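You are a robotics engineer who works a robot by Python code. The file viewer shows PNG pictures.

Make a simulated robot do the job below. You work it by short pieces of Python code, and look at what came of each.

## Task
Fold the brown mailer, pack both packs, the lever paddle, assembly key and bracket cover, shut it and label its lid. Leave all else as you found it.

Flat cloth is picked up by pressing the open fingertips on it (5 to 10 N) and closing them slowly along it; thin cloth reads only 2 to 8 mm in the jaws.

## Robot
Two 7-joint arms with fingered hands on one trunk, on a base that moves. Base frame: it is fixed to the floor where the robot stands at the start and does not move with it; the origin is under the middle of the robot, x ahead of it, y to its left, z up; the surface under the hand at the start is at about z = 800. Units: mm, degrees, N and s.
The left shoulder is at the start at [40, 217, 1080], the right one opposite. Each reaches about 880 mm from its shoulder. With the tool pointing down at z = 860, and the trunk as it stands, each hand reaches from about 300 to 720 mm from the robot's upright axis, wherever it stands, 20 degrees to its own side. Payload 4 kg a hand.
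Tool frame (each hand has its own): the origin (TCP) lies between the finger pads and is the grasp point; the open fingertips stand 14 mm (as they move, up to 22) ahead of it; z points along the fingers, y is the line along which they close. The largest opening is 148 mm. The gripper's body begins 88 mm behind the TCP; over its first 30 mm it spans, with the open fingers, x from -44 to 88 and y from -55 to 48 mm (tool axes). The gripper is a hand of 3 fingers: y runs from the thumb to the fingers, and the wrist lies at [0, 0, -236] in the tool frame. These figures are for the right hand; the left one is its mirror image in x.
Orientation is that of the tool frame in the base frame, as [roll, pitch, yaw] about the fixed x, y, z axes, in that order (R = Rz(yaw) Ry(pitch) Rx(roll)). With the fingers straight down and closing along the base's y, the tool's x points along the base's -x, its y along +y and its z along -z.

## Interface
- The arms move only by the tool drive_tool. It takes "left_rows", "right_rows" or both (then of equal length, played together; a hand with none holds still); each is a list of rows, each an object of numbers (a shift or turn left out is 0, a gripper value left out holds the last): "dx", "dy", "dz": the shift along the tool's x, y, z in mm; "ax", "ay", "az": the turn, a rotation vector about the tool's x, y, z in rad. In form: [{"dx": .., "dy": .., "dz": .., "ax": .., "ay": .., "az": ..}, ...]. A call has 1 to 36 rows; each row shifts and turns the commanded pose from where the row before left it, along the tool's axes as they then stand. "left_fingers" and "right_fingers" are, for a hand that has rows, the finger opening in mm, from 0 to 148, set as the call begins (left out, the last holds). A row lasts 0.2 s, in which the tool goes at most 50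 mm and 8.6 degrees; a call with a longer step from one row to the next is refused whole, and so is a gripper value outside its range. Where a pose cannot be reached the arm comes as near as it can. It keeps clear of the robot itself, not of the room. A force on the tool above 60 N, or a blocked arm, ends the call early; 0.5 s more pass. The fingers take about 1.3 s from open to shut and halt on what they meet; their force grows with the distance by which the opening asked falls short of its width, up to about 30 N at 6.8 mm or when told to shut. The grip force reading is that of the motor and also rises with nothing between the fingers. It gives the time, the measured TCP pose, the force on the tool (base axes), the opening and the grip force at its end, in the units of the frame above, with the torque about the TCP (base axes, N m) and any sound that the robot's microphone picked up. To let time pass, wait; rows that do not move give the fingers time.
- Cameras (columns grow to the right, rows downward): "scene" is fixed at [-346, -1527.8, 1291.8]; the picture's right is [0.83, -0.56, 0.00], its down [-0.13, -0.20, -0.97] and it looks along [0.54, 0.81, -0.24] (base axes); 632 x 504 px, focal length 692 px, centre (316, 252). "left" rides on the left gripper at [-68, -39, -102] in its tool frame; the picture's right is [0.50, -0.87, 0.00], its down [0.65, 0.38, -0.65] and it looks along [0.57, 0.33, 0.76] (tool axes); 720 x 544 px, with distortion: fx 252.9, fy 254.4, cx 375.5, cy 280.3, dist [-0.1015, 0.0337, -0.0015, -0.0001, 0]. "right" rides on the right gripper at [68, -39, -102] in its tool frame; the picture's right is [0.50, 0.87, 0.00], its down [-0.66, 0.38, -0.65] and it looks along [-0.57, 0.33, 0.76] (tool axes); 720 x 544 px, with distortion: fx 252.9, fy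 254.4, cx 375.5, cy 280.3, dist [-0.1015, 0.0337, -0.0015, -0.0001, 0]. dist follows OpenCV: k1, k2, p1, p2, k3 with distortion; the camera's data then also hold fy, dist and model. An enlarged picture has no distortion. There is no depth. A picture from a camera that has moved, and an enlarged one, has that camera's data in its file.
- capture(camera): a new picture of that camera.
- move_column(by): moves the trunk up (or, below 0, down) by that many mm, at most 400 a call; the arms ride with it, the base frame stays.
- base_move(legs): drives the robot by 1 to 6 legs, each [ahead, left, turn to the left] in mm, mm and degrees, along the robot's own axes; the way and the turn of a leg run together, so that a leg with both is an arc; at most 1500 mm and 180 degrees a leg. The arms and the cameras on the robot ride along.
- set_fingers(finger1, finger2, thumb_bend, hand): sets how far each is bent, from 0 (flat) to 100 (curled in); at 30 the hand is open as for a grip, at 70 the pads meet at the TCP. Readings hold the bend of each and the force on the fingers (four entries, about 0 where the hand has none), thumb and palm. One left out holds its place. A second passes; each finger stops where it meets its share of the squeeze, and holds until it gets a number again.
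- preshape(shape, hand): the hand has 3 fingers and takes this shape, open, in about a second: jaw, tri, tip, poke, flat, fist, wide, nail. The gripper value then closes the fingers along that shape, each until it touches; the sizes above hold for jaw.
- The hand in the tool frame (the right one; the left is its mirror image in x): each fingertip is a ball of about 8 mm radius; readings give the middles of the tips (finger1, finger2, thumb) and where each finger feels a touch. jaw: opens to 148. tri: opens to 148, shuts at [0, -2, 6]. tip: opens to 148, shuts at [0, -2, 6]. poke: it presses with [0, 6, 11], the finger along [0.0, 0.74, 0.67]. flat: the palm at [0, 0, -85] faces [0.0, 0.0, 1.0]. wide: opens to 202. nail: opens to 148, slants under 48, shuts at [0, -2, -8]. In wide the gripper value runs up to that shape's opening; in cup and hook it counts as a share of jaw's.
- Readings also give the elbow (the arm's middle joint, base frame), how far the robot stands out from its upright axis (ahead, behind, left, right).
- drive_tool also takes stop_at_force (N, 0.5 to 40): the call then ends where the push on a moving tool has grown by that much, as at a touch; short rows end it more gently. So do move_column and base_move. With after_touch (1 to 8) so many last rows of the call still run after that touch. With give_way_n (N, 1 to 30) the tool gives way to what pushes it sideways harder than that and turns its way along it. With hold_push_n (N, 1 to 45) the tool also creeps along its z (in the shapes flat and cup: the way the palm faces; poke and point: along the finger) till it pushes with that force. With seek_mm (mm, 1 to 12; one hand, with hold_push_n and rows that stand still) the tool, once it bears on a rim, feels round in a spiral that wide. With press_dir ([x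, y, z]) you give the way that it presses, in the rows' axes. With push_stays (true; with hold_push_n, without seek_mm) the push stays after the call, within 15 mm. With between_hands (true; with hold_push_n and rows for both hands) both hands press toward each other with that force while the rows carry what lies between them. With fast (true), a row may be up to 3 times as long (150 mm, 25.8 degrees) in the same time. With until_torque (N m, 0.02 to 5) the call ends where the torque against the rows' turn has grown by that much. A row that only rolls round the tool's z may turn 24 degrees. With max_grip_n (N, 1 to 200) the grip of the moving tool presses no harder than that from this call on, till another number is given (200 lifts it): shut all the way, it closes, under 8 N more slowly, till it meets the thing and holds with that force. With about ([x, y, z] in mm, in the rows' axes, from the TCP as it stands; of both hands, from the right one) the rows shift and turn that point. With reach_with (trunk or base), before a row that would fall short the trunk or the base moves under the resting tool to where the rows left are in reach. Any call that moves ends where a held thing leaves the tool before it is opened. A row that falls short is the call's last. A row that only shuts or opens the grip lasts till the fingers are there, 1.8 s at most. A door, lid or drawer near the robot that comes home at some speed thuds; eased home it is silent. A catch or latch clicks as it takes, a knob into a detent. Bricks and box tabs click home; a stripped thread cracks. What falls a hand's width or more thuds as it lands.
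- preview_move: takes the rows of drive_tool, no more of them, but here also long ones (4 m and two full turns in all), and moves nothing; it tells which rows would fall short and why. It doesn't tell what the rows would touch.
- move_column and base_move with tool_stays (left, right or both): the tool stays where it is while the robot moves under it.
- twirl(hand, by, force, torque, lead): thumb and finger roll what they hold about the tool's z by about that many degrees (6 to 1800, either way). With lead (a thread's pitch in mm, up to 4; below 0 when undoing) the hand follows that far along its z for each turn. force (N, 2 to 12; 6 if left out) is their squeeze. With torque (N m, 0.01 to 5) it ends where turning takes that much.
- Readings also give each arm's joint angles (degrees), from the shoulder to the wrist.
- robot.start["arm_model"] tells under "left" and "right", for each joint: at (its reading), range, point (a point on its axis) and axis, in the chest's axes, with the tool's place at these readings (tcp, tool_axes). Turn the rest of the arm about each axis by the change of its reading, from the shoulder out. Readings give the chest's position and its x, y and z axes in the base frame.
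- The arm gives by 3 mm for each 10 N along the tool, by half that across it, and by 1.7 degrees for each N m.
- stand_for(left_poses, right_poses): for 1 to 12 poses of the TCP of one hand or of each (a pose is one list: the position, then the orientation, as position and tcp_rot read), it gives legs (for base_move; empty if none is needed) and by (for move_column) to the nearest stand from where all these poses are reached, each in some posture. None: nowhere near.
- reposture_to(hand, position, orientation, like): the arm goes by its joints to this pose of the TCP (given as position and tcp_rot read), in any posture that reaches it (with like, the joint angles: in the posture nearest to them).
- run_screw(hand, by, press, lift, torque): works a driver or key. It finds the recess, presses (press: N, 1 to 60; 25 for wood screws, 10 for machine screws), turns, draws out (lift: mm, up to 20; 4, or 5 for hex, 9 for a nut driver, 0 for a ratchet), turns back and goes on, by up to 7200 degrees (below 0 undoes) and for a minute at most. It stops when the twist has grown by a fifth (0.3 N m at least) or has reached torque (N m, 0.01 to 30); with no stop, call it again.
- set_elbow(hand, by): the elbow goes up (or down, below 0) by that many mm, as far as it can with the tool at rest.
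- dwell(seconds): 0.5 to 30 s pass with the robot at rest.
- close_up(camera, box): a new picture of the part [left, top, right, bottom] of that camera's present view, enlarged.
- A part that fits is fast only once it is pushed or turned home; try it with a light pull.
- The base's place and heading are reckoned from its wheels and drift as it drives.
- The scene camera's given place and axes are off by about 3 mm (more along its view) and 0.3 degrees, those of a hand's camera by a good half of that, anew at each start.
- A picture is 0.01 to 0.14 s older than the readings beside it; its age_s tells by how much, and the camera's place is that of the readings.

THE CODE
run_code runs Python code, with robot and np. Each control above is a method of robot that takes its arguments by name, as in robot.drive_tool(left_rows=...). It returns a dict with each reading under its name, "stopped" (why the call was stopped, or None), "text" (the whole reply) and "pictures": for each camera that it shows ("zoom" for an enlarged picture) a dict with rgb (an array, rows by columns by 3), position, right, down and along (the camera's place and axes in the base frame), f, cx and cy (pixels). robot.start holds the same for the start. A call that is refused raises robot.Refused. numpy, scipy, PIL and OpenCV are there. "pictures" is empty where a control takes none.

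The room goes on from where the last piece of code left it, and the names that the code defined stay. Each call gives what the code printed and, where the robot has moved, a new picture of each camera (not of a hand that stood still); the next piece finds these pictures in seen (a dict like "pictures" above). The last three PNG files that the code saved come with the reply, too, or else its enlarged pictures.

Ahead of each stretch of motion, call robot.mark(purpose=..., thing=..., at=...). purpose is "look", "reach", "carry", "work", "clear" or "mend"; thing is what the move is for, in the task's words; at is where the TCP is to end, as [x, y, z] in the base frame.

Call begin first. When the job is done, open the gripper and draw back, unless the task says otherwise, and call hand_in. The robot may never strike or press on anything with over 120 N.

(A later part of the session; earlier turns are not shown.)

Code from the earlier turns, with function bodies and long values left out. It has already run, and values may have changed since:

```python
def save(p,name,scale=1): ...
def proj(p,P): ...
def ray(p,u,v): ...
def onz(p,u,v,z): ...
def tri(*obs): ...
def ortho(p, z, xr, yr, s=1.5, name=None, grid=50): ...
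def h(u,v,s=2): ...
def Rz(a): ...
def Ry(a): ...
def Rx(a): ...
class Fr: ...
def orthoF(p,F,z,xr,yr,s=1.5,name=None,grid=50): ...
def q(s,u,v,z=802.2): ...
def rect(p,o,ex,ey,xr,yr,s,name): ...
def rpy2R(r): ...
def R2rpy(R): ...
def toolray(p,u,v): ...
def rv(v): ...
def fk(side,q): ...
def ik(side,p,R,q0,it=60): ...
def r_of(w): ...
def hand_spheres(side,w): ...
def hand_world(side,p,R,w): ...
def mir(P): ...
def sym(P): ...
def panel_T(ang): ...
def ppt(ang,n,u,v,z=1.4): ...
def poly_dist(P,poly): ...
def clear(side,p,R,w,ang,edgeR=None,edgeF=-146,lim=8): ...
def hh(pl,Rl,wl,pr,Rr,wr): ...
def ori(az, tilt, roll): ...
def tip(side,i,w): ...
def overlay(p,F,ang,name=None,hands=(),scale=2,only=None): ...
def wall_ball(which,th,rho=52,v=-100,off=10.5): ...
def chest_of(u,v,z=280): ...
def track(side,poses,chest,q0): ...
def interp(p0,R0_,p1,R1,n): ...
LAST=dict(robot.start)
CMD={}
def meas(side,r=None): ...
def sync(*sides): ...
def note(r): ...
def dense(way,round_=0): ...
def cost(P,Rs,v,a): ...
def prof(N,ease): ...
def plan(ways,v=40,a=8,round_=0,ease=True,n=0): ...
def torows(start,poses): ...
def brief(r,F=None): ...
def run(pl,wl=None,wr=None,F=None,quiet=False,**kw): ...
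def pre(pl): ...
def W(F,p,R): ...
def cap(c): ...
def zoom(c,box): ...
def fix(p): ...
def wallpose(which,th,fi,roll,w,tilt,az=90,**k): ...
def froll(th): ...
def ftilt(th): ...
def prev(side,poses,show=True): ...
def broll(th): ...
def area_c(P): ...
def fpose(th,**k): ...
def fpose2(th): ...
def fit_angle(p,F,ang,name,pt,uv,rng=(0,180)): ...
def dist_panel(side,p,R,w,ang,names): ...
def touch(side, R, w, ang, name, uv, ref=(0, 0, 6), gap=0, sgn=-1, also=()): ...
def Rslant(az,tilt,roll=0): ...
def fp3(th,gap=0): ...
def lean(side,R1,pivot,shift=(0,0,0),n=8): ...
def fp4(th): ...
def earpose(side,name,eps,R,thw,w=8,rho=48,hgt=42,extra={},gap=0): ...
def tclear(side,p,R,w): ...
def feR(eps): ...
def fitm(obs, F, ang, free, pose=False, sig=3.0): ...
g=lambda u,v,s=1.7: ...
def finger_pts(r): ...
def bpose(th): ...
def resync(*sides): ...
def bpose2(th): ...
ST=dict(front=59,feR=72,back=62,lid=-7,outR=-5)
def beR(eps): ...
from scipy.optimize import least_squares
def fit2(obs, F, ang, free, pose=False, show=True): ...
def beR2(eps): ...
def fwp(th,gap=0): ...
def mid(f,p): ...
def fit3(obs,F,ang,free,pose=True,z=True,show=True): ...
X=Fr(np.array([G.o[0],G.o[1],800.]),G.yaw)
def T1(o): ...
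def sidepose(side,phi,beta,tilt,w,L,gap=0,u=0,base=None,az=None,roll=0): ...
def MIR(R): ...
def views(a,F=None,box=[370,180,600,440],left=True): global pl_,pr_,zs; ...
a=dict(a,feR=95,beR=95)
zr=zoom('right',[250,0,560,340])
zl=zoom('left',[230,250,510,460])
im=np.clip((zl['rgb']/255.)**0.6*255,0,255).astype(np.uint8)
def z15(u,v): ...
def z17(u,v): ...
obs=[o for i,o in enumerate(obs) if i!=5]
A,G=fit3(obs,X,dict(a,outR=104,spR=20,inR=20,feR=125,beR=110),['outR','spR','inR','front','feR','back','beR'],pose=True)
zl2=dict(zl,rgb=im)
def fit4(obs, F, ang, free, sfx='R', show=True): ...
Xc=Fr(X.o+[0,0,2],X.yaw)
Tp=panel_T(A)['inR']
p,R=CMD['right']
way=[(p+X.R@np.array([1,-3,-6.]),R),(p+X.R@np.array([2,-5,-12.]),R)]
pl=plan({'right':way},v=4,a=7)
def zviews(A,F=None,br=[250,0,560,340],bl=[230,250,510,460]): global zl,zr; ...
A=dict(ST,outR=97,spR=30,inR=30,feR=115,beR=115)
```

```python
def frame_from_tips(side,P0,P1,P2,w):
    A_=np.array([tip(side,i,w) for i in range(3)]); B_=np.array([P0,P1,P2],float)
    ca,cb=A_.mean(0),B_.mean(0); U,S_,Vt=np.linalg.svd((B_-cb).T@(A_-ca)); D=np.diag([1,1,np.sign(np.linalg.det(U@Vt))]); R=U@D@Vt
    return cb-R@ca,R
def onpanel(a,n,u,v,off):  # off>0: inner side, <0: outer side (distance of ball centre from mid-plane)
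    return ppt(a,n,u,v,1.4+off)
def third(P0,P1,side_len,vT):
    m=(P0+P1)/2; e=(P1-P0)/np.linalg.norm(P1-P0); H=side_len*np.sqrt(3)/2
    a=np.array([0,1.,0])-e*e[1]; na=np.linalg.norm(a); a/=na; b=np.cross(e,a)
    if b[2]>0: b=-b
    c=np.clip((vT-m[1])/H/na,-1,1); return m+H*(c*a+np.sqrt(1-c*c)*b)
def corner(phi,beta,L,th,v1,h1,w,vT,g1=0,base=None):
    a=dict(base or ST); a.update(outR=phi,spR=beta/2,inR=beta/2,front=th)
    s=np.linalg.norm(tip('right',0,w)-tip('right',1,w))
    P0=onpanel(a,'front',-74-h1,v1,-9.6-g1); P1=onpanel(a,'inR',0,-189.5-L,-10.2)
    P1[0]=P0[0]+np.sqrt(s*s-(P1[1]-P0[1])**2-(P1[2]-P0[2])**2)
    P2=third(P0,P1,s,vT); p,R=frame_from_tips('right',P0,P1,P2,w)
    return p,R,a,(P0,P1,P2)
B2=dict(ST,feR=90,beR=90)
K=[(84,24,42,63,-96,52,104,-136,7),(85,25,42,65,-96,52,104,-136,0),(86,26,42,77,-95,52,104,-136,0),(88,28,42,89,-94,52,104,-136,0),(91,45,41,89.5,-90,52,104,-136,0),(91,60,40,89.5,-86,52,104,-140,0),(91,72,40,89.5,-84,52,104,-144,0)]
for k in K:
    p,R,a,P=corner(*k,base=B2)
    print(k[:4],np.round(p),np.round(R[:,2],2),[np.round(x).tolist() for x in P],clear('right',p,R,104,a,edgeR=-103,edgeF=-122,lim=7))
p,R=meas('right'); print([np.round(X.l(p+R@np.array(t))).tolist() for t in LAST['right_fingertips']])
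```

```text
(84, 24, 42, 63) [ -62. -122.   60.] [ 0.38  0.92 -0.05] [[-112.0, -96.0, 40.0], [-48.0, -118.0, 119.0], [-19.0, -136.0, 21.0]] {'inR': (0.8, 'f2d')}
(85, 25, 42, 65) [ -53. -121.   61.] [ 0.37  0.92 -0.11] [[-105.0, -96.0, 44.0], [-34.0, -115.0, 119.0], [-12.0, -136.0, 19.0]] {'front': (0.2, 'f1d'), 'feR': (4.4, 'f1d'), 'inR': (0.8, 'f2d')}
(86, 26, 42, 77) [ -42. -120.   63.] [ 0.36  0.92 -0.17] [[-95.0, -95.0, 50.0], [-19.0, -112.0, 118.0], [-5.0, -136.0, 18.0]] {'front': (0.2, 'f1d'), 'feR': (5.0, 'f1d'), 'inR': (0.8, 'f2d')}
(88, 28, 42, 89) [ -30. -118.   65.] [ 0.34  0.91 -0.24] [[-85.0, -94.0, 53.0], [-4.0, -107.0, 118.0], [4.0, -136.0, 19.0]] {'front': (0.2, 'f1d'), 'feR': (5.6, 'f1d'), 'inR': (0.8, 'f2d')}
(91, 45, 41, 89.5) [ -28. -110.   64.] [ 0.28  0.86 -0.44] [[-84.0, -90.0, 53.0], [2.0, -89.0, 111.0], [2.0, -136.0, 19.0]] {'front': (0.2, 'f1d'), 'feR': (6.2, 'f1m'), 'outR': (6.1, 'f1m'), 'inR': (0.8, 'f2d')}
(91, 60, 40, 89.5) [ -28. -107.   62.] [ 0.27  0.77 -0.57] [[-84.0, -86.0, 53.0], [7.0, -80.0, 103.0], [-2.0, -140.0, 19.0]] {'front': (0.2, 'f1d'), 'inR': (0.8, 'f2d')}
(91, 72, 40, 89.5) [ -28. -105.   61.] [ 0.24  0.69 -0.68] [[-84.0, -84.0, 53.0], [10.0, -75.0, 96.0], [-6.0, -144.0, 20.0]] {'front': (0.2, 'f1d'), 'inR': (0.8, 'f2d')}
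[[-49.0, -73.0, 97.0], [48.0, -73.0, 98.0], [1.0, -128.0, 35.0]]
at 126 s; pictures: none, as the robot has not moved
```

```python
from scipy.spatial.transform import Slerp, Rotation as Rot
def slerp(Ra,Rb,s): return Slerp([0,1],Rot.from_matrix([Ra,Rb]))(s).as_matrix()
resync('right')
pc,Rc=CMD['right']; Rc=X.R.T@Rc
pK,RK,aK,PK=corner(*K[0],base=B2)
t2=tip('right',1,104)
def aboutf2(P,R): return (np.array(P,float)-R@t2,R)
mid_=[([30,-88,110],.08,(97,34)),([0,-104,117],.2,(90,28)),([-38,-115,119],.4,(85,25)),([-52,-118,119],.7,(84,24)),([-51,-118,119],.88,(84,24))]
way=[]
for P,s,(phi,b) in mid_:
    p,R=aboutf2(P,slerp(Rc,RK,s)); way.append(W(X,p,R))
    for th in (62,69):
        print(P,np.round(p+R@tip('right',0,104)),np.round(p+R@tip('right',2,104)),th,clear('right',p,R,104,dict(B2,outR=phi,spR=b/2,inR=b/2,front=th),edgeR=-103,edgeF=-122,lim=9))
way+=[W(X,pK,RK)]
plA=plan({'right':way},v=22,a=7); pre(plA)
wayB=[W(X,*corner(*k,base=B2)[:2]) for k in K[1:]]
pre({'right':plA['right']+wayB})
```

```text
[30, -88, 110] [-74. -89. 102.] [ -16. -146.   37.] 62 {'inR': (-2.1, 'f1d')}
[30, -88, 110] [-74. -89. 102.] [ -16. -146.   37.] 69 {'inR': (-2.1, 'f1d')}
[0, -104, 117] [-102. -103.   98.] [ -38. -157.   36.] 62 {'inR': (1.7, 'f2d')}
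[0, -104, 117] [-102. -103.   98.] [ -38. -157.   36.] 69 {'inR': (1.7, 'f2d')}
[-38, -115, 119] [-135. -111.   82.] [ -61. -160.   28.] 62 {'inR': (0.7, 'f2d')}
[-38, -115, 119] [-135. -111.   82.] [ -61. -160.   28.] 69 {'inR': (0.7, 'f2d')}
[-52, -118, 119] [-136. -106.   58.] [ -49. -150.   20.] 62 {'inR': (0.8, 'f2d')}
[-52, -118, 119] [-136. -106.   58.] [ -49. -150.   20.] 69 {'inR': (0.8, 'f2d')}
[-51, -118, 119] [-124. -100.   47.] [ -32. -141.   19.] 62 {'inR': (0.8, 'f2d')}
[-51, -118, 119] [-124. -100.   47.] [ -32. -141.   19.] 69 {'inR': (0.8, 'f2d')}
11 rows; preview: every row is in reach
right fingertips at the last pose, as now bent (base frame): [[458.0, -672.0, 842.0], [522.0, -682.0, 914.0], [551.0, -694.0, 823.0]]
17 rows; preview: every row is in reach
right fingertips at the last pose, as now bent (base frame): [[485.0, -655.0, 853.0], [571.0, -631.0, 892.0], [565.0, -698.0, 822.0]]
at 126 s; pictures: scene
```

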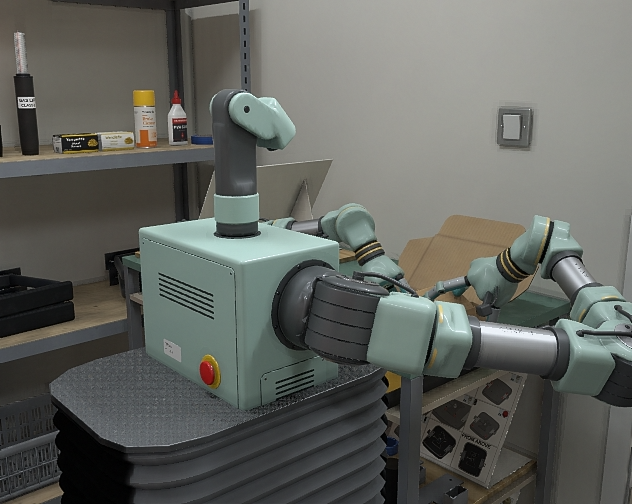

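```python
robot.mark(purpose='mend', thing='ease the right side wall back and get a finger outside the front wall', at=[float(x) for x in way[-1][0]])
r=run(plA,wr=104,F=X)
A=dict(B2,outR=84,spR=12,inR=12,front=65,feR=85,beR=85)
views(A,Xc)
```

```text
t 128.5 stopped: None
  left pos [ 562.2 -530.6  814.2] box [17.22 22.48 14.2 ] err [-0.69 -1.8  10.12] 0.8 F [-3.0, -4.2, 22.4] T [-0.1, 0.03, -0.02] w 6.5 g 14.0 ff [0.0, 0.0, 0.0, 0.1, 33.5, 0.1]
  right pos [ 510.5 -687.3  860.7] box [ -60.17 -123.26   60.7 ] err [ 1.87 -0.7   0.61] 0.3 F [-0.3, -0.2, 0.0] T [0.03, 0.01, 0.01] w 104.4 g 0.1 ff [0.0, 0.5, 0.0, 0.0, 0.1, 0.1]
  | left_touch: [-, -, [-2.6, -2.3, 6.8]]
  | right_touch: [-, [-50.7, 34.8, 15.0], -]
  | right joints allow a turn about the tool's z of: [240.0, -260.0]
at 129 s; pictures: scene, right, a_right.png, a_left.png, a_scene.png
```

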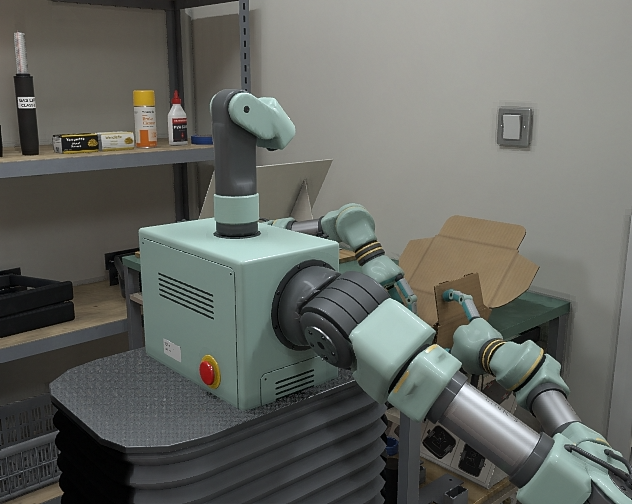

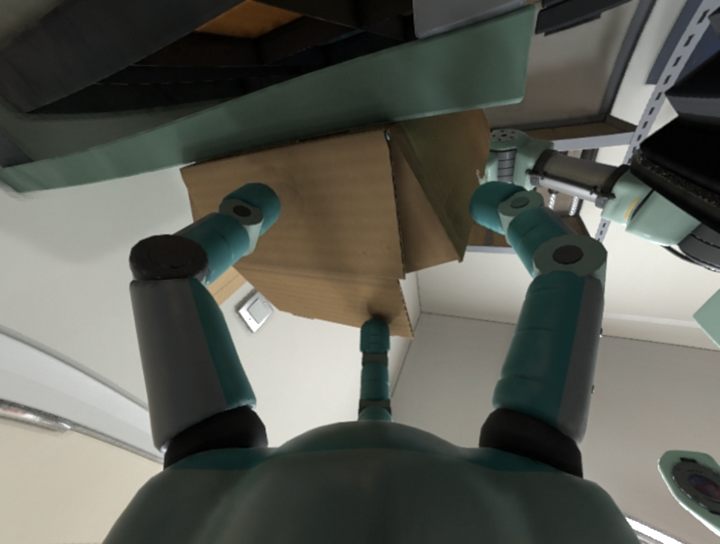

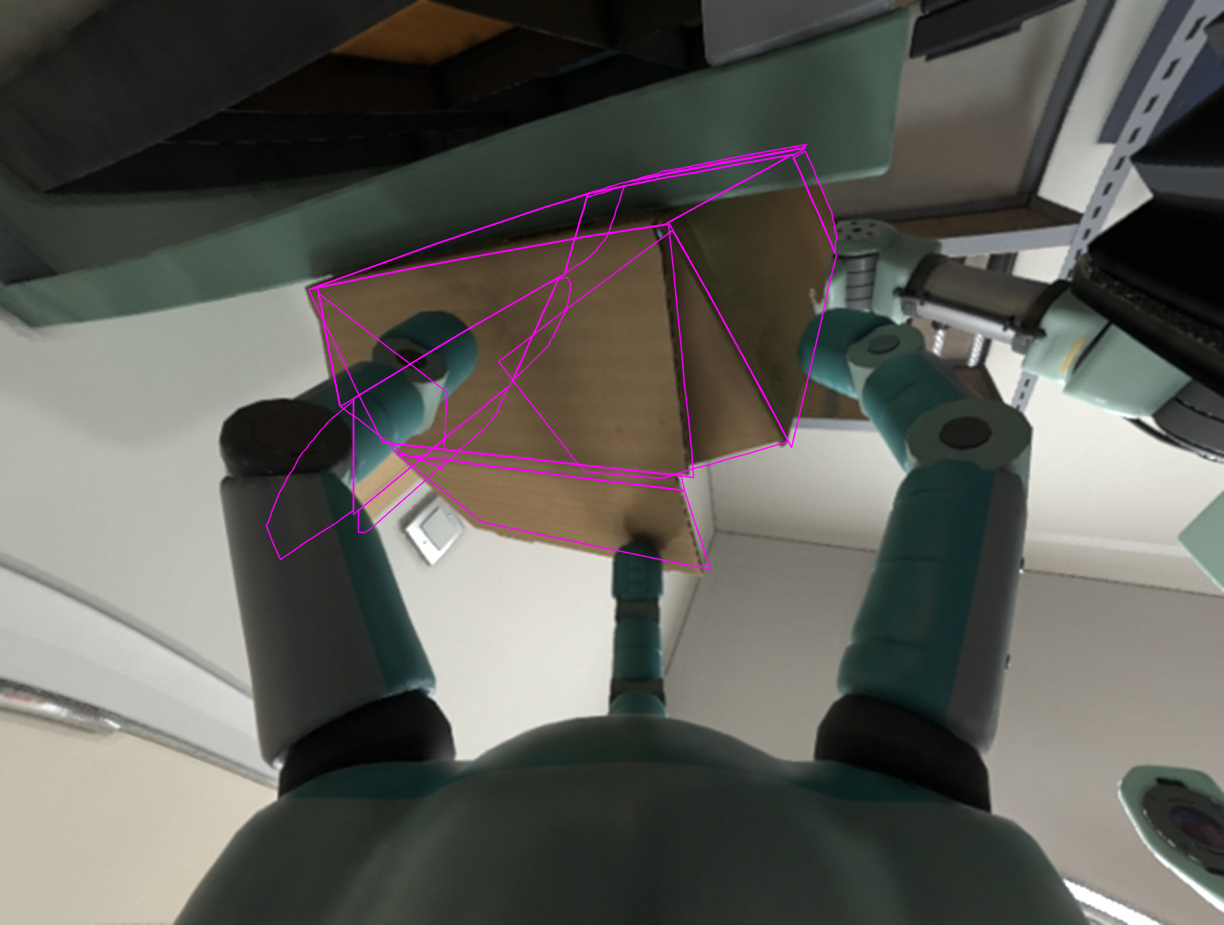

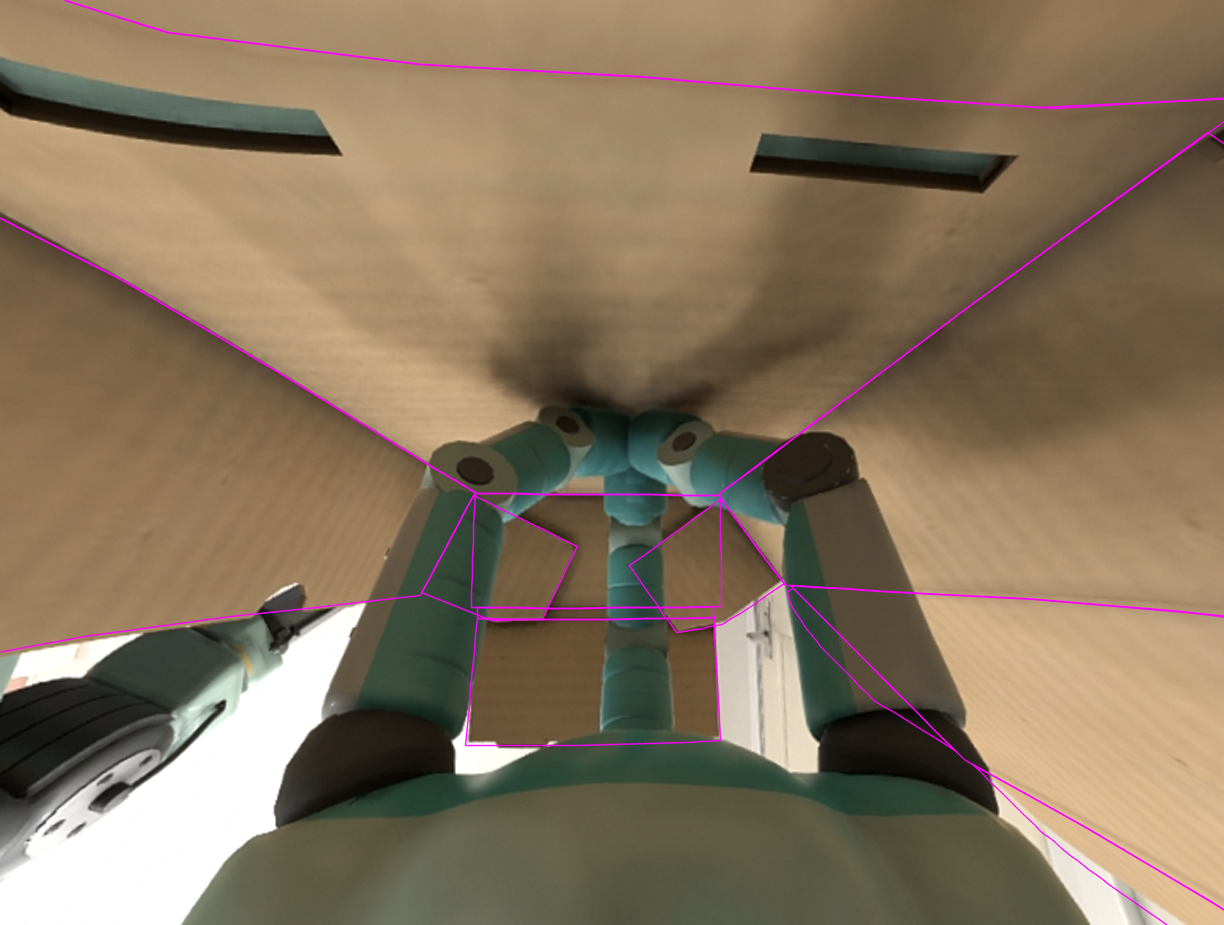

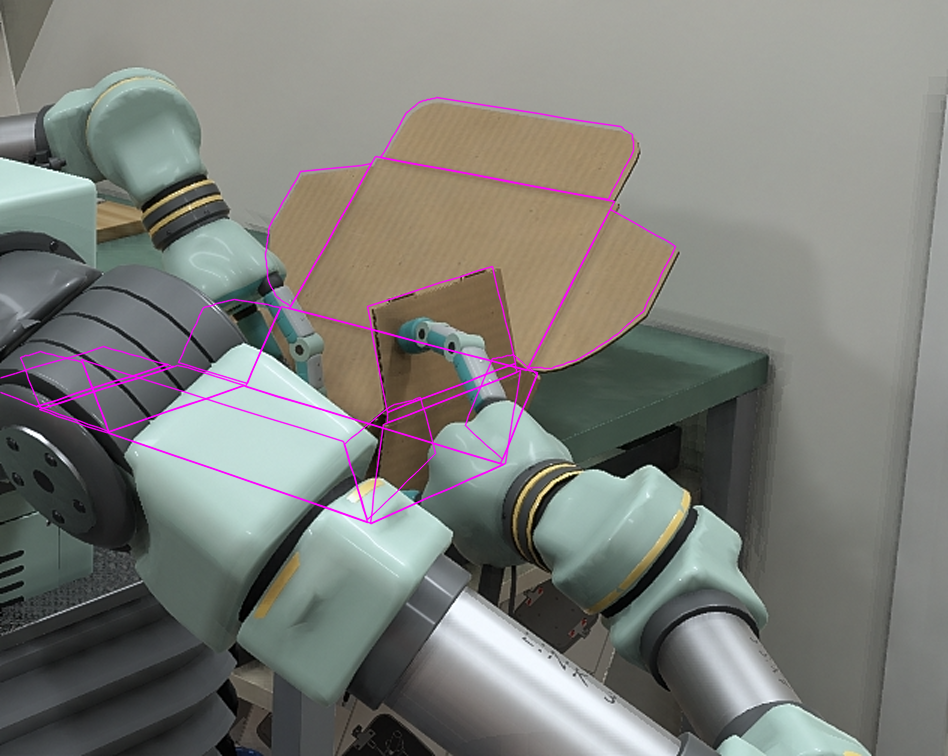

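```python
sync('right')
wayB=[W(X,*corner(*k,base=B2)[:2]) for k in K[1:6]]
pl=plan({'right':wayB},v=12,a=6); pre(pl)
robot.mark(purpose='work', thing='hold the front wall upright and roll the right side wall', at=[float(x) for x in wayB[-1][0]])
r=run(pl,F=X)
A=dict(B2,outR=91,spR=30,inR=30,front=89.5,feR=90,beR=105)
pr_=cap('right'); overlay(pr_,Xc,A,'a_right.png',scale=1.7)
zl=zoom('left',[230,250,510,460]); zl['rgb']=np.clip((zl['rgb']/255.)**0.6*255,0,255).astype(np.uint8); overlay(zl,Xc,A,'a_left.png',scale=1.7)
zs=fix(zoom('scene',[390,230,540,400])); overlay(zs,Xc,A,'a_scene.png',scale=1.5)
```

```text
8 rows; preview: every row is in reach
right fingertips at the last pose, as now bent (base frame): [[479.0, -655.0, 852.0], [567.0, -635.0, 901.0], [568.0, -695.0, 817.0]]
t 130.7 stopped: None
  left pos [ 561.1 -529.8  814.2] box [16.27 23.45 14.2 ] err [-1.79 -1.   10.12] 0.7 F [-1.9, -2.5, 21.4] T [-0.07, -0.01, 0.02] w 6.5 g 14.0 ff [0.1, 0.0, 0.0, 0.0, 33.6, 0.1]
  right pos [ 537.2 -668.5  862.1] box [ -30.68 -109.23   62.1 ] err [-2.13 -2.85  0.25] 0.3 F [-3.9, -4.3, 1.9] T [0.18, -0.09, 0.11] w 104.5 g 0.1 ff [3.3, 3.2, 0.1, 0.0, 0.0, 0.0]
  | left_touch: [-, -, [-2.0, -1.4, 6.8]]
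  | right_touch: [[47.9, 27.5, 6.2], [-51.2, 36.0, 14.0], -]
  | right joints allow a turn about the tool's z of: [50.0, -300.0]
at 131 s; pictures: scene, right, a_right.png, a_left.png, a_scene.png
```

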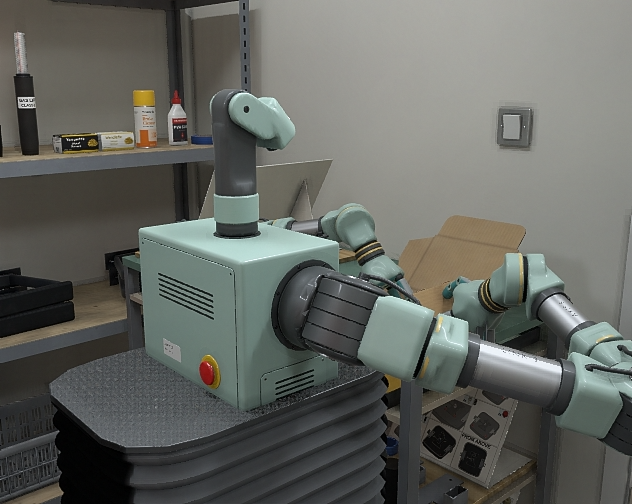

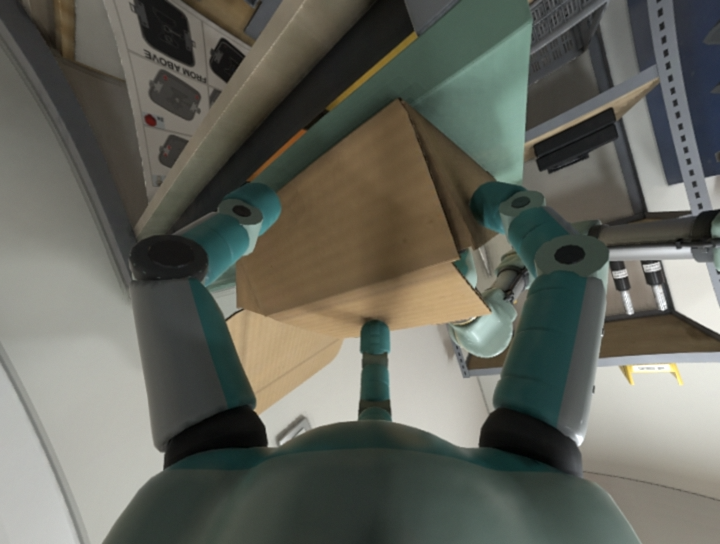

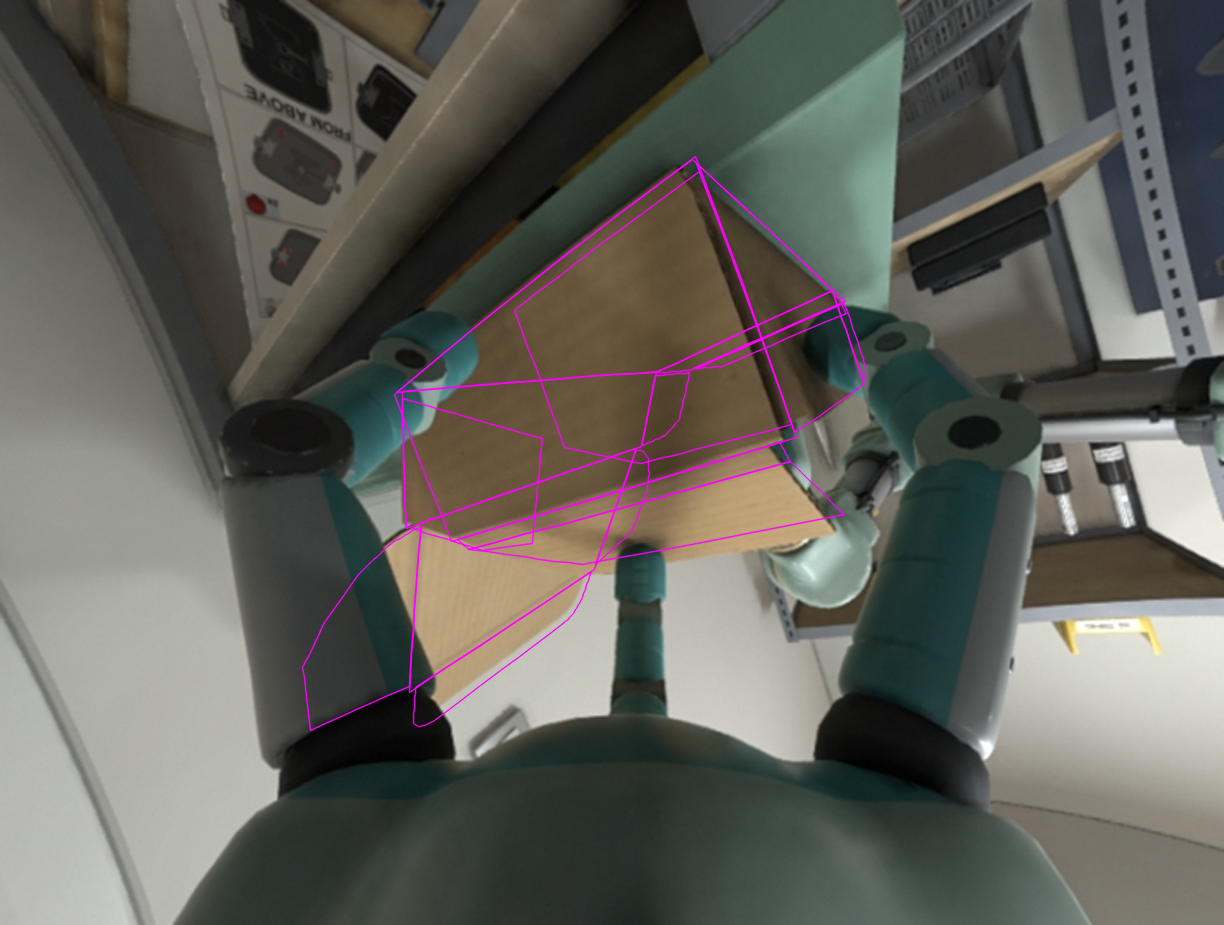

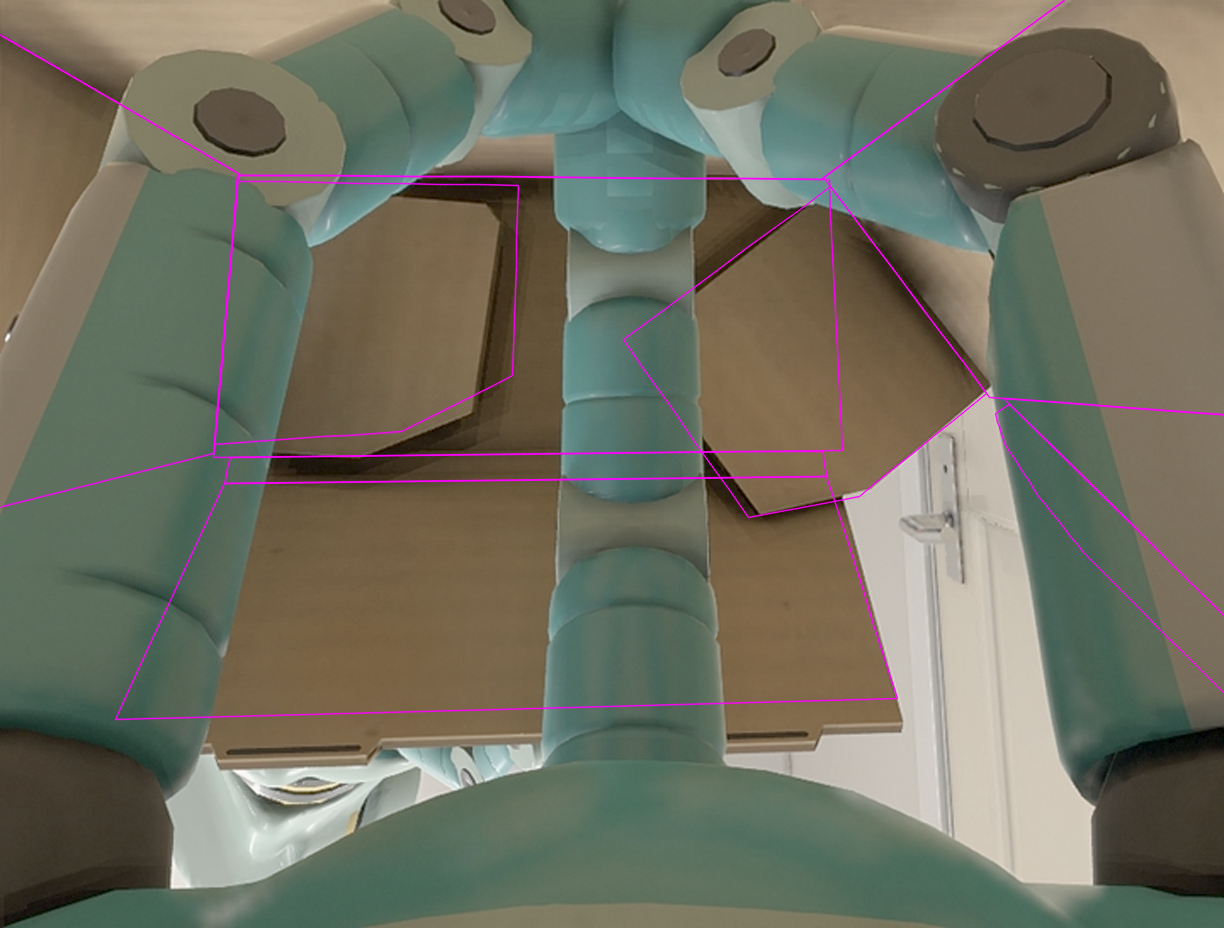

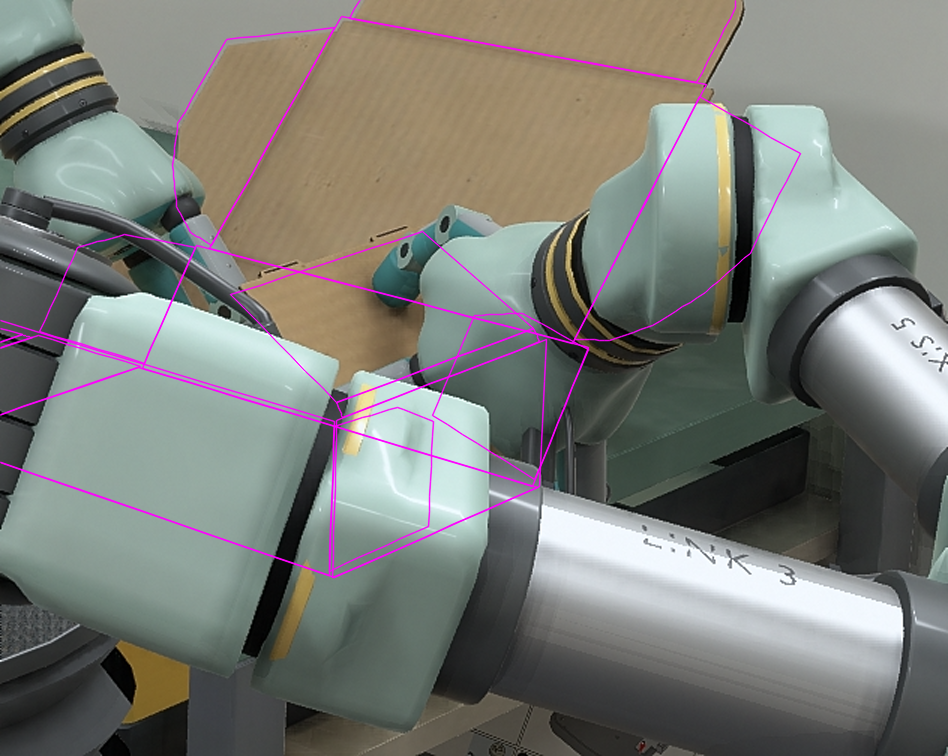

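```python
K2=[(91,70,40,90,-85,52,104,-143,0),(91,79,41,90,-83,52,104,-146,0)]
for k in K2:
    p,R,a,P=corner(*k,base=B2)
    print(k[:4],np.round(p),np.round(R[:,2],2),[np.round(x).tolist() for x in P],clear('right',p,R,104,a,edgeR=-103,edgeF=-122,lim=7))
wayB=[W(X,*corner(*k,base=B2)[:2]) for k in K2]
pl=plan({'right':wayB},v=6,a=5); pre(pl)
robot.mark(purpose='work', thing='roll the right side wall over the ears', at=[float(x) for x in wayB[-1][0]])
r=run(pl,F=X)
print('F box',X.R.T@np.array(LAST['right_ft_force']), LAST['right_fingertips'])
A=dict(B2,outR=92,spR=36,inR=36,front=86,feR=93,beR=120)
pr_=cap('right'); overlay(pr_,Xc,A,'a_right.png',scale=1.7)
zl=zoom('left',[230,250,510,460]); zl['rgb']=np.clip((zl['rgb']/255.)**0.6*255,0,255).astype(np.uint8); overlay(zl,Xc,A,'a_left.png',scale=1.7)
```

```text
(91, 70, 40, 90) [ -27. -105.   61.] [ 0.24  0.71 -0.66] [[-84.0, -85.0, 53.0], [10.0, -75.0, 97.0], [-4.0, -143.0, 20.0]] {'front': (0.2, 'f1d'), 'inR': (0.8, 'f2d')}
(91, 79, 41, 90) [ -27. -104.   60.] [ 0.22  0.63 -0.74] [[-84.0, -83.0, 53.0], [12.0, -71.0, 91.0], [-7.0, -146.0, 22.0]] {'front': (0.2, 'f1d'), 'inR': (0.8, 'f2d')}
5 rows; preview: every row is in reach
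right fingertips at the last pose, as now bent (base frame): [[479.0, -652.0, 852.0], [572.0, -624.0, 890.0], [565.0, -702.0, 821.0]]
t 132.8 stopped: None
  left pos [ 561.2 -529.7  814.2] box [16.38 23.53 14.2 ] err [-1.69 -0.9  10.12] 0.7 F [-0.8, -2.3, 22.2] T [-0.08, 0.02, 0.02] w 6.5 g 14.0 ff [0.0, 0.1, 0.1, 0.0, 34.2, 0.1]
  right pos [ 537.5 -664.7  861.3] box [ -29.74 -105.54   61.3 ] err [-2.01 -2.12  1.12] 0.7 F [-5.0, -6.3, 4.4] T [0.31, -0.28, 0.1] w 104.1 g 0.1 ff [3.0, 6.5, 0.1, 0.1, 0.1, 0.1]
  | left_touch: [-, -, [-1.5, -2.2, 6.6]]
  | right_touch: [[46.2, 28.5, 7.2], [-55.5, 27.3, 14.1], -]
  | right joints allow a turn about the tool's z of: [80.0, -300.0]
F box [-5.99 -5.37  4.4 ] [[51.7, 28.7, 6.5], [-51.5, 30.0, 4.8], [0.6, -59.2, 6.5]]
at 134 s; pictures: scene, right, a_right.png, a_left.png
```

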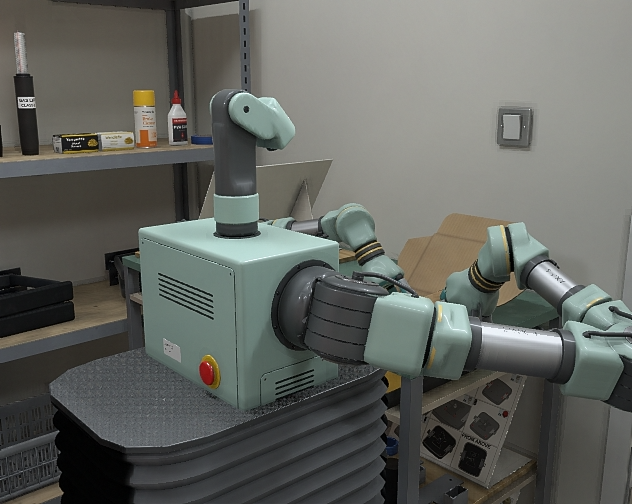

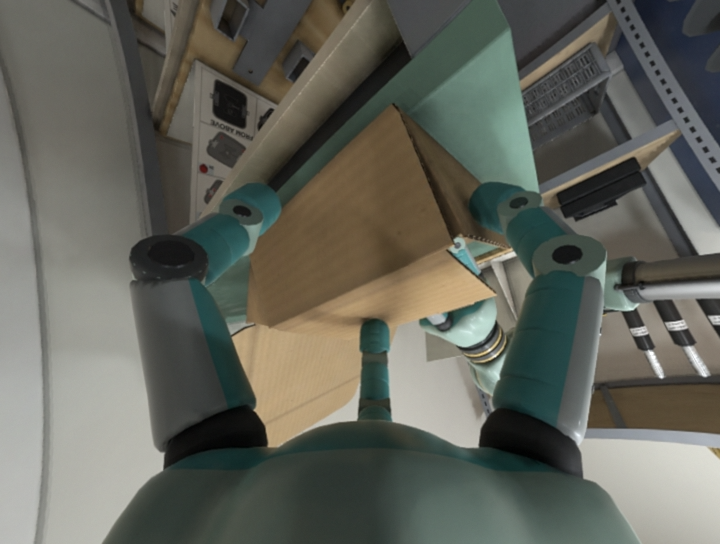

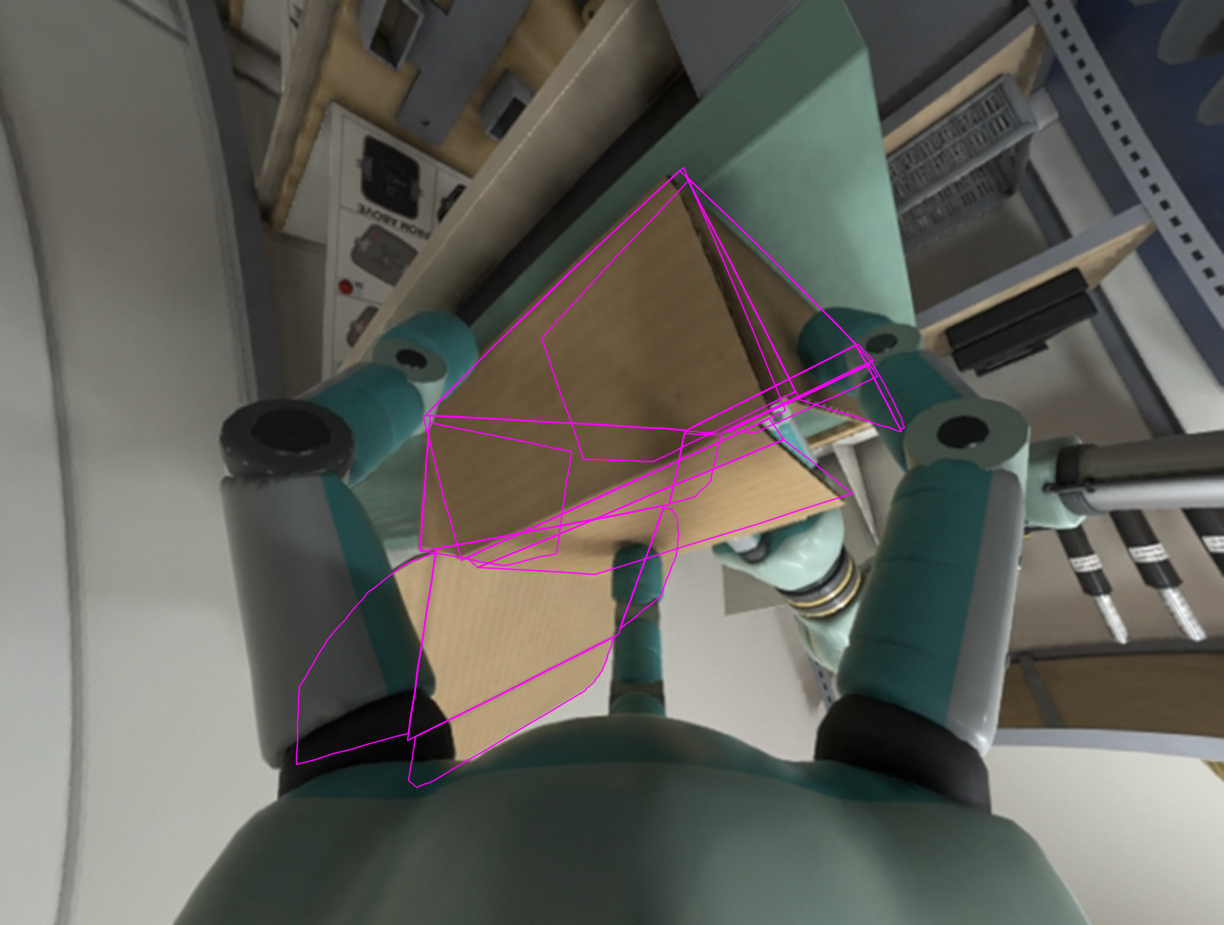

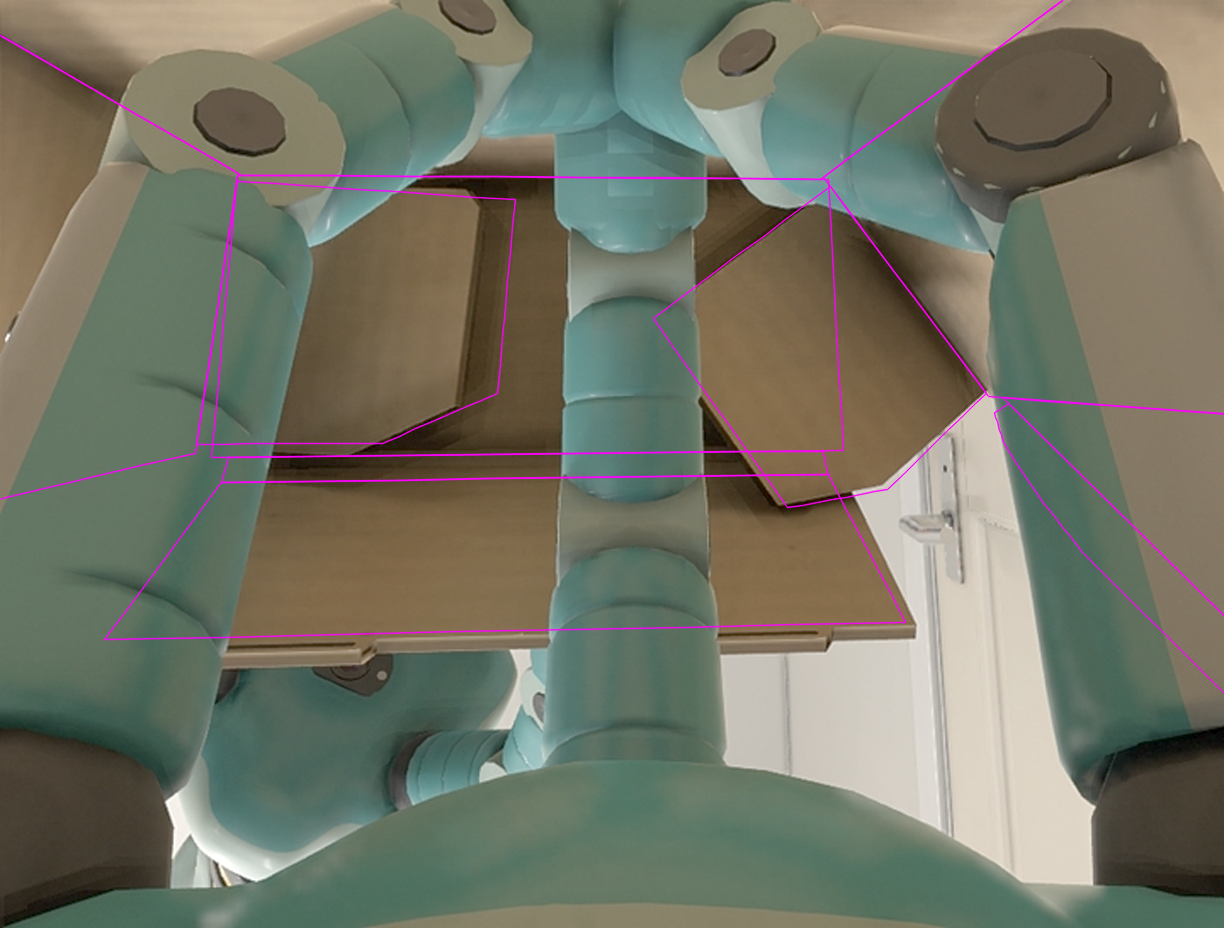

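```python
ST.update(front=86.5,feR=110,outR=92.5,spR=35,inR=35,beR=119,back=54.5,lid=-9)
def hook(th,lid,tk,tilt=18,w=90,v=45,depth=20,gap=0,az=345,roll=90):
    a=dict(ST,back=th,lid=lid,tuck=tk); R=ori(az,tilt,roll)
    E=ppt(a,'tuck',348,v)
    tt=tip('left',2,w); zax=R[:,2]
    # thumb tip 'depth' below the edge, then slide toward the robot till touch
    p=E+np.array([40,0,-depth])-R@tt
    for _ in range(200):
        d,n,lk=dist_panel('left',p,R,w,a,['tuck','lid'])
        if d<=gap: break
        p=p+np.array([-0.5,0,0])
    return p,R,a,lk
H=[(54.5,-9,0,8),(54.5,-9,0,0),(56,5,2,0),(62,15,3,0),(72,15,3,0),(82,15,3,0),(88,15,3,0)]
for th,l,tk,gp in H:
    p,R,a,lk=hook(th,l,tk,gap=gp); print(th,l,np.round(p),lk,np.round(ppt(a,'tuck',348,45)),[np.round(p+R@tip('left',i,90)).tolist() for i in range(3)],clear('left',p,R,90,a,lim=15))
ph,Rh,ah,_=hook(*H[0][:3],gap=8)
pm,Rm=meas('left'); pm=X.l(pm); Rm=X.R.T@Rm
wayL=[W(X,pm+[0,8,25],Rm),W(X,pm+[8,35,85],slerp(Rm,Rh,.25)),W(X,[130,58,190],slerp(Rm,Rh,.75)),W(X,ph+[-6,0,48],Rh),W(X,ph+[4,0,22],Rh),W(X,ph,Rh)]
plL=plan({'left':wayL},v=36,a=8,round_=20)
pR,RR=meas('right')
for i,(pp,Rr) in enumerate(plL['left']):
    w=6 if i<3 else min(90,6+(i-2)*22); print(np.round(X.l(pp)),w,clear('left',X.l(pp),X.R.T@Rr,w,ST,lim=14),hh(pp,Rr,w,pR,RR,104))
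pre({'left':plL['left']+[W(X,*hook(th,l,tk,gap=gp)[:2]) for th,l,tk,gp in H[1:]]})
```

```text
54.5 -9 [246.  45. 174.] f1d [258.  45. 204.] [[223.0, 90.0, 156.0], [221.0, -2.0, 164.0], [298.0, 45.0, 184.0]] {'lid': (-3.0, 'f1d'), 'tuck': (-8.4, 'f1d'), 'dustL': (9.3, 'f1d')}
54.5 -9 [246.  45. 174.] f1d [258.  45. 204.] [[223.0, 90.0, 156.0], [221.0, -2.0, 164.0], [298.0, 45.0, 184.0]] {'lid': (-3.0, 'f1d'), 'tuck': (-8.4, 'f1d'), 'dustL': (9.3, 'f1d')}
56 5 [174.  45. 209.] thm [210.  45. 239.] [[151.0, 90.0, 192.0], [150.0, -2.0, 199.0], [226.0, 45.0, 219.0]] {'tuck': (-0.4, 'thm')}
62 15 [113.  45. 233.] thm [149.  45. 263.] [[90.0, 90.0, 215.0], [89.0, -2.0, 223.0], [165.0, 45.0, 243.0]] {'tuck': (-0.4, 'thm')}
72 15 [ 66.  45. 242.] thm [103.  45. 272.] [[43.0, 90.0, 224.0], [42.0, -2.0, 232.0], [119.0, 45.0, 252.0]] {'tuck': (-0.4, 'thm')}
82 15 [ 19.  45. 243.] thm [ 55.  45. 273.] [[-4.0, 90.0, 225.0], [-5.0, -2.0, 233.0], [71.0, 45.0, 253.0]] {'tuck': (-0.5, 'thm')}
88 15 [ -9.  45. 239.] thm [ 27.  45. 269.] [[-32.0, 90.0, 222.0], [-33.0, -2.0, 229.0], [43.0, 45.0, 249.0]] {'tuck': (-0.1, 'thm')}
[17. 27. 18.] 6 {'floor': (-1.1, 'f1d'), 'table': (1.7, 'f1d')} (70.6, 'f2p', 'f2d')
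[17. 34. 45.] 6 {} (75.9, 'f2p', 'f2d')
[21. 48. 77.] 6 {} (90.6, 'f2m', 'f2d')
[ 33.  58. 107.] 28 {} (96.6, 'f2d', 'f2d')
[ 60.  58. 130.] 50 {} (100.2, 'f2d', 'f2d')
[ 86.  58. 152.] 72 {} (111.9, 'f2d', 'f2d')
[113.  58. 175.] 90 {} (129.3, 'f2d', 'f2d')
[142.  57. 193.] 90 {} (151.8, 'f2d', 'f2m')
[176.  53. 203.] 90 {} (175.7, 'f2d', 'f2p')
[209.  49. 213.] 90 {'tuck': (8.5, 'thd')} (200.6, 'f2p', 'f2p')
[241.  45. 214.] 90 {'tuck': (13.9, 'f1d')} (220.1, 'f2p', 'f2p')
[248.  45. 187.] 90 {'lid': (5.5, 'f1d'), 'tuck': (-9.3, 'f1d')} (213.8, 'f2p', 'f2p')
[246.  45. 174.] 90 {'lid': (-3.0, 'f1d'), 'tuck': (-8.4, 'f1d'), 'dustL': (9.3, 'f1d')} (207.1, 'f2p', 'f2p')
19 rows; preview: every row is in reach
left fingertips at the last pose, as now bent (base frame): [[527.0, -509.0, 1033.0], [530.0, -519.0, 1035.0], [536.0, -512.0, 1038.0]]
at 134 s; pictures: scene
```

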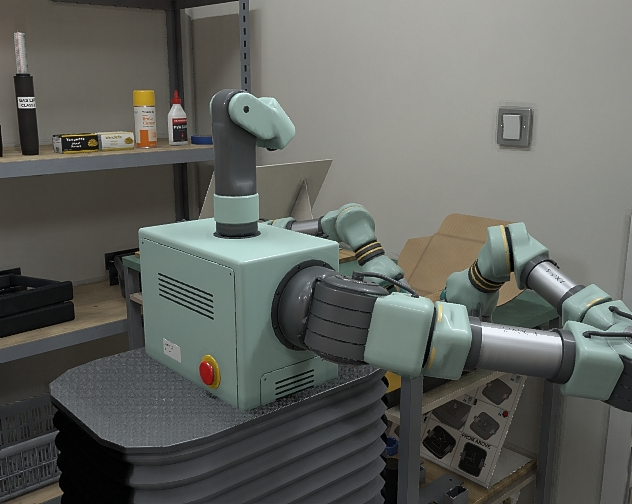

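```python
def hook(th,lid,tk,tilt=9,w=100,v=45,depth=19,gap=0,az=350,roll=90):
    a=dict(ST,back=th,lid=lid,tuck=tk); R=ori(az,tilt,roll)
    E=ppt(a,'tuck',348,v); tt=tip('left',2,w)
    p=E+np.array([14+gap,0,-depth])-R@tt
    return p,R,a,dist_panel('left',p,R,w,a,['tuck','lid'])
H=[(54.5,-9,0,9,9),(54.5,-9,0,0,9),(56,5,2,0,11),(62,15,3,0,14),(72,15,3,0,16),(82,15,3,0,18),(87,15,3,0,18)]
for th,l,tk,gp,tl in H:
    p,R,a,lk=hook(th,l,tk,tilt=tl,gap=gp); print(th,l,np.round(p),lk,[np.round(p+R@tip('left',i,100)).tolist() for i in range(3)],clear('left',p,R,100,a,lim=15))
ph,Rh,ah,_=hook(*H[0][:3],gap=9)
wayL=[W(X,pm+[0,8,25],Rm),W(X,pm+[8,35,90],slerp(Rm,Rh,.25)),W(X,[115,58,205],slerp(Rm,Rh,.75)),W(X,ph+[-14,0,52],Rh),W(X,ph+[0,0,26],Rh),W(X,ph,Rh)]
plL=plan({'left':wayL},v=36,a=8,round_=15)
for i,(pp,Rr) in enumerate(plL['left']):
    w=6 if i<3 else min(100,6+(i-2)*22); print(np.round(X.l(pp)),w,clear('left',X.l(pp),X.R.T@Rr,w,ST,lim=14),hh(pp,Rr,w,pR,RR,104))
pre({'left':plL['left']+[W(X,*hook(th,l,tk,tilt=tl,gap=gp)[:2]) for th,l,tk,gp,tl in H[1:]]})
```

```text
54.5 -9 [223.  45. 182.] (np.float64(9.899956209468137), 'tuck', 'thm') [[195.0, 95.0, 170.0], [195.0, -5.0, 173.0], [281.0, 45.0, 185.0]] {'lid': (11.8, 'f1d'), 'tuck': (9.9, 'thm'), 'dustL': (13.6, 'f1d')}
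54.5 -9 [214.  45. 182.] (np.float64(1.0497685197181141), 'tuck', 'thm') [[186.0, 95.0, 170.0], [186.0, -5.0, 173.0], [272.0, 45.0, 185.0]] {'tuck': (1.0, 'thm')}
56 5 [166.  45. 215.] (np.float64(0.29823640529823336), 'tuck', 'thm') [[139.0, 95.0, 202.0], [138.0, -5.0, 205.0], [224.0, 45.0, 220.0]] {'tuck': (0.3, 'thm')}
62 15 [105.  45. 236.] (np.float64(-0.8331636321062987), 'tuck', 'thm') [[79.0, 95.0, 221.0], [78.0, -6.0, 225.0], [163.0, 45.0, 244.0]] {'tuck': (-0.8, 'thm')}
72 15 [ 59.  45. 243.] (np.float64(-1.58936030404751), 'tuck', 'thm') [[33.0, 95.0, 227.0], [32.0, -6.0, 232.0], [117.0, 45.0, 253.0]] {'tuck': (-1.6, 'thm')}
82 15 [ 12.  45. 242.] (np.float64(-2.3462971293871515), 'tuck', 'thm') [[-13.0, 94.0, 225.0], [-14.0, -6.0, 230.0], [69.0, 45.0, 254.0]] {'tuck': (-2.3, 'thm')}
87 15 [-12.  45. 239.] (np.float64(-2.3463010598562537), 'tuck', 'thm') [[-37.0, 94.0, 222.0], [-38.0, -6.0, 227.0], [46.0, 45.0, 251.0]] {'tuck': (-2.3, 'thm')}
[18. 27. 18.] 6 {'floor': (-1.4, 'f1d'), 'table': (1.4, 'f1d')} (70.6, 'f2p', 'f2d')
[17. 34. 44.] 6 {} (75.4, 'f2p', 'f2d')
[21. 47. 76.] 6 {} (89.2, 'f2m', 'f2d')
[ 28.  58. 107.] 28 {} (95.6, 'f2d', 'f2d')
[ 50.  58. 133.] 50 {} (98.7, 'f2d', 'f2d')
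[ 73.  58. 158.] 72 {} (109.8, 'f2d', 'f2d')
[ 96.  58. 184.] 94 {} (122.6, 'f2d', 'f2m')
[121.  57. 207.] 100 {} (140.0, 'f2d', 'f2p')
[154.  53. 217.] 100 {} (160.5, 'f2d', 'f2p')
[186.  48. 227.] 100 {} (183.9, 'f2d', 'f2p')
[215.  45. 221.] 100 {} (202.1, 'f2d', 'f2p')
[223.  45. 195.] 100 {'tuck': (12.4, 'thd')} (201.0, 'f2d', 'f2m')
[223.  45. 182.] 100 {'lid': (11.8, 'f1d'), 'tuck': (9.9, 'thm'), 'dustL': (13.6, 'f1d')} (195.6, 'f2p', 'f2p')
19 rows; preview: left hand would fall short: row 11, 12, 13 (row 11: the arm is stretched; short by 15.0 mm and 1.0 degrees; another posture of the arm reaches the last pose; with reach_with the robot looks for a place from which the rows are in reach)
left fingertips at the last pose, as now bent (base frame): [[524.0, -509.0, 1033.0], [527.0, -519.0, 1034.0], [533.0, -512.0, 1038.0]]
at 134 s; pictures: scene
```

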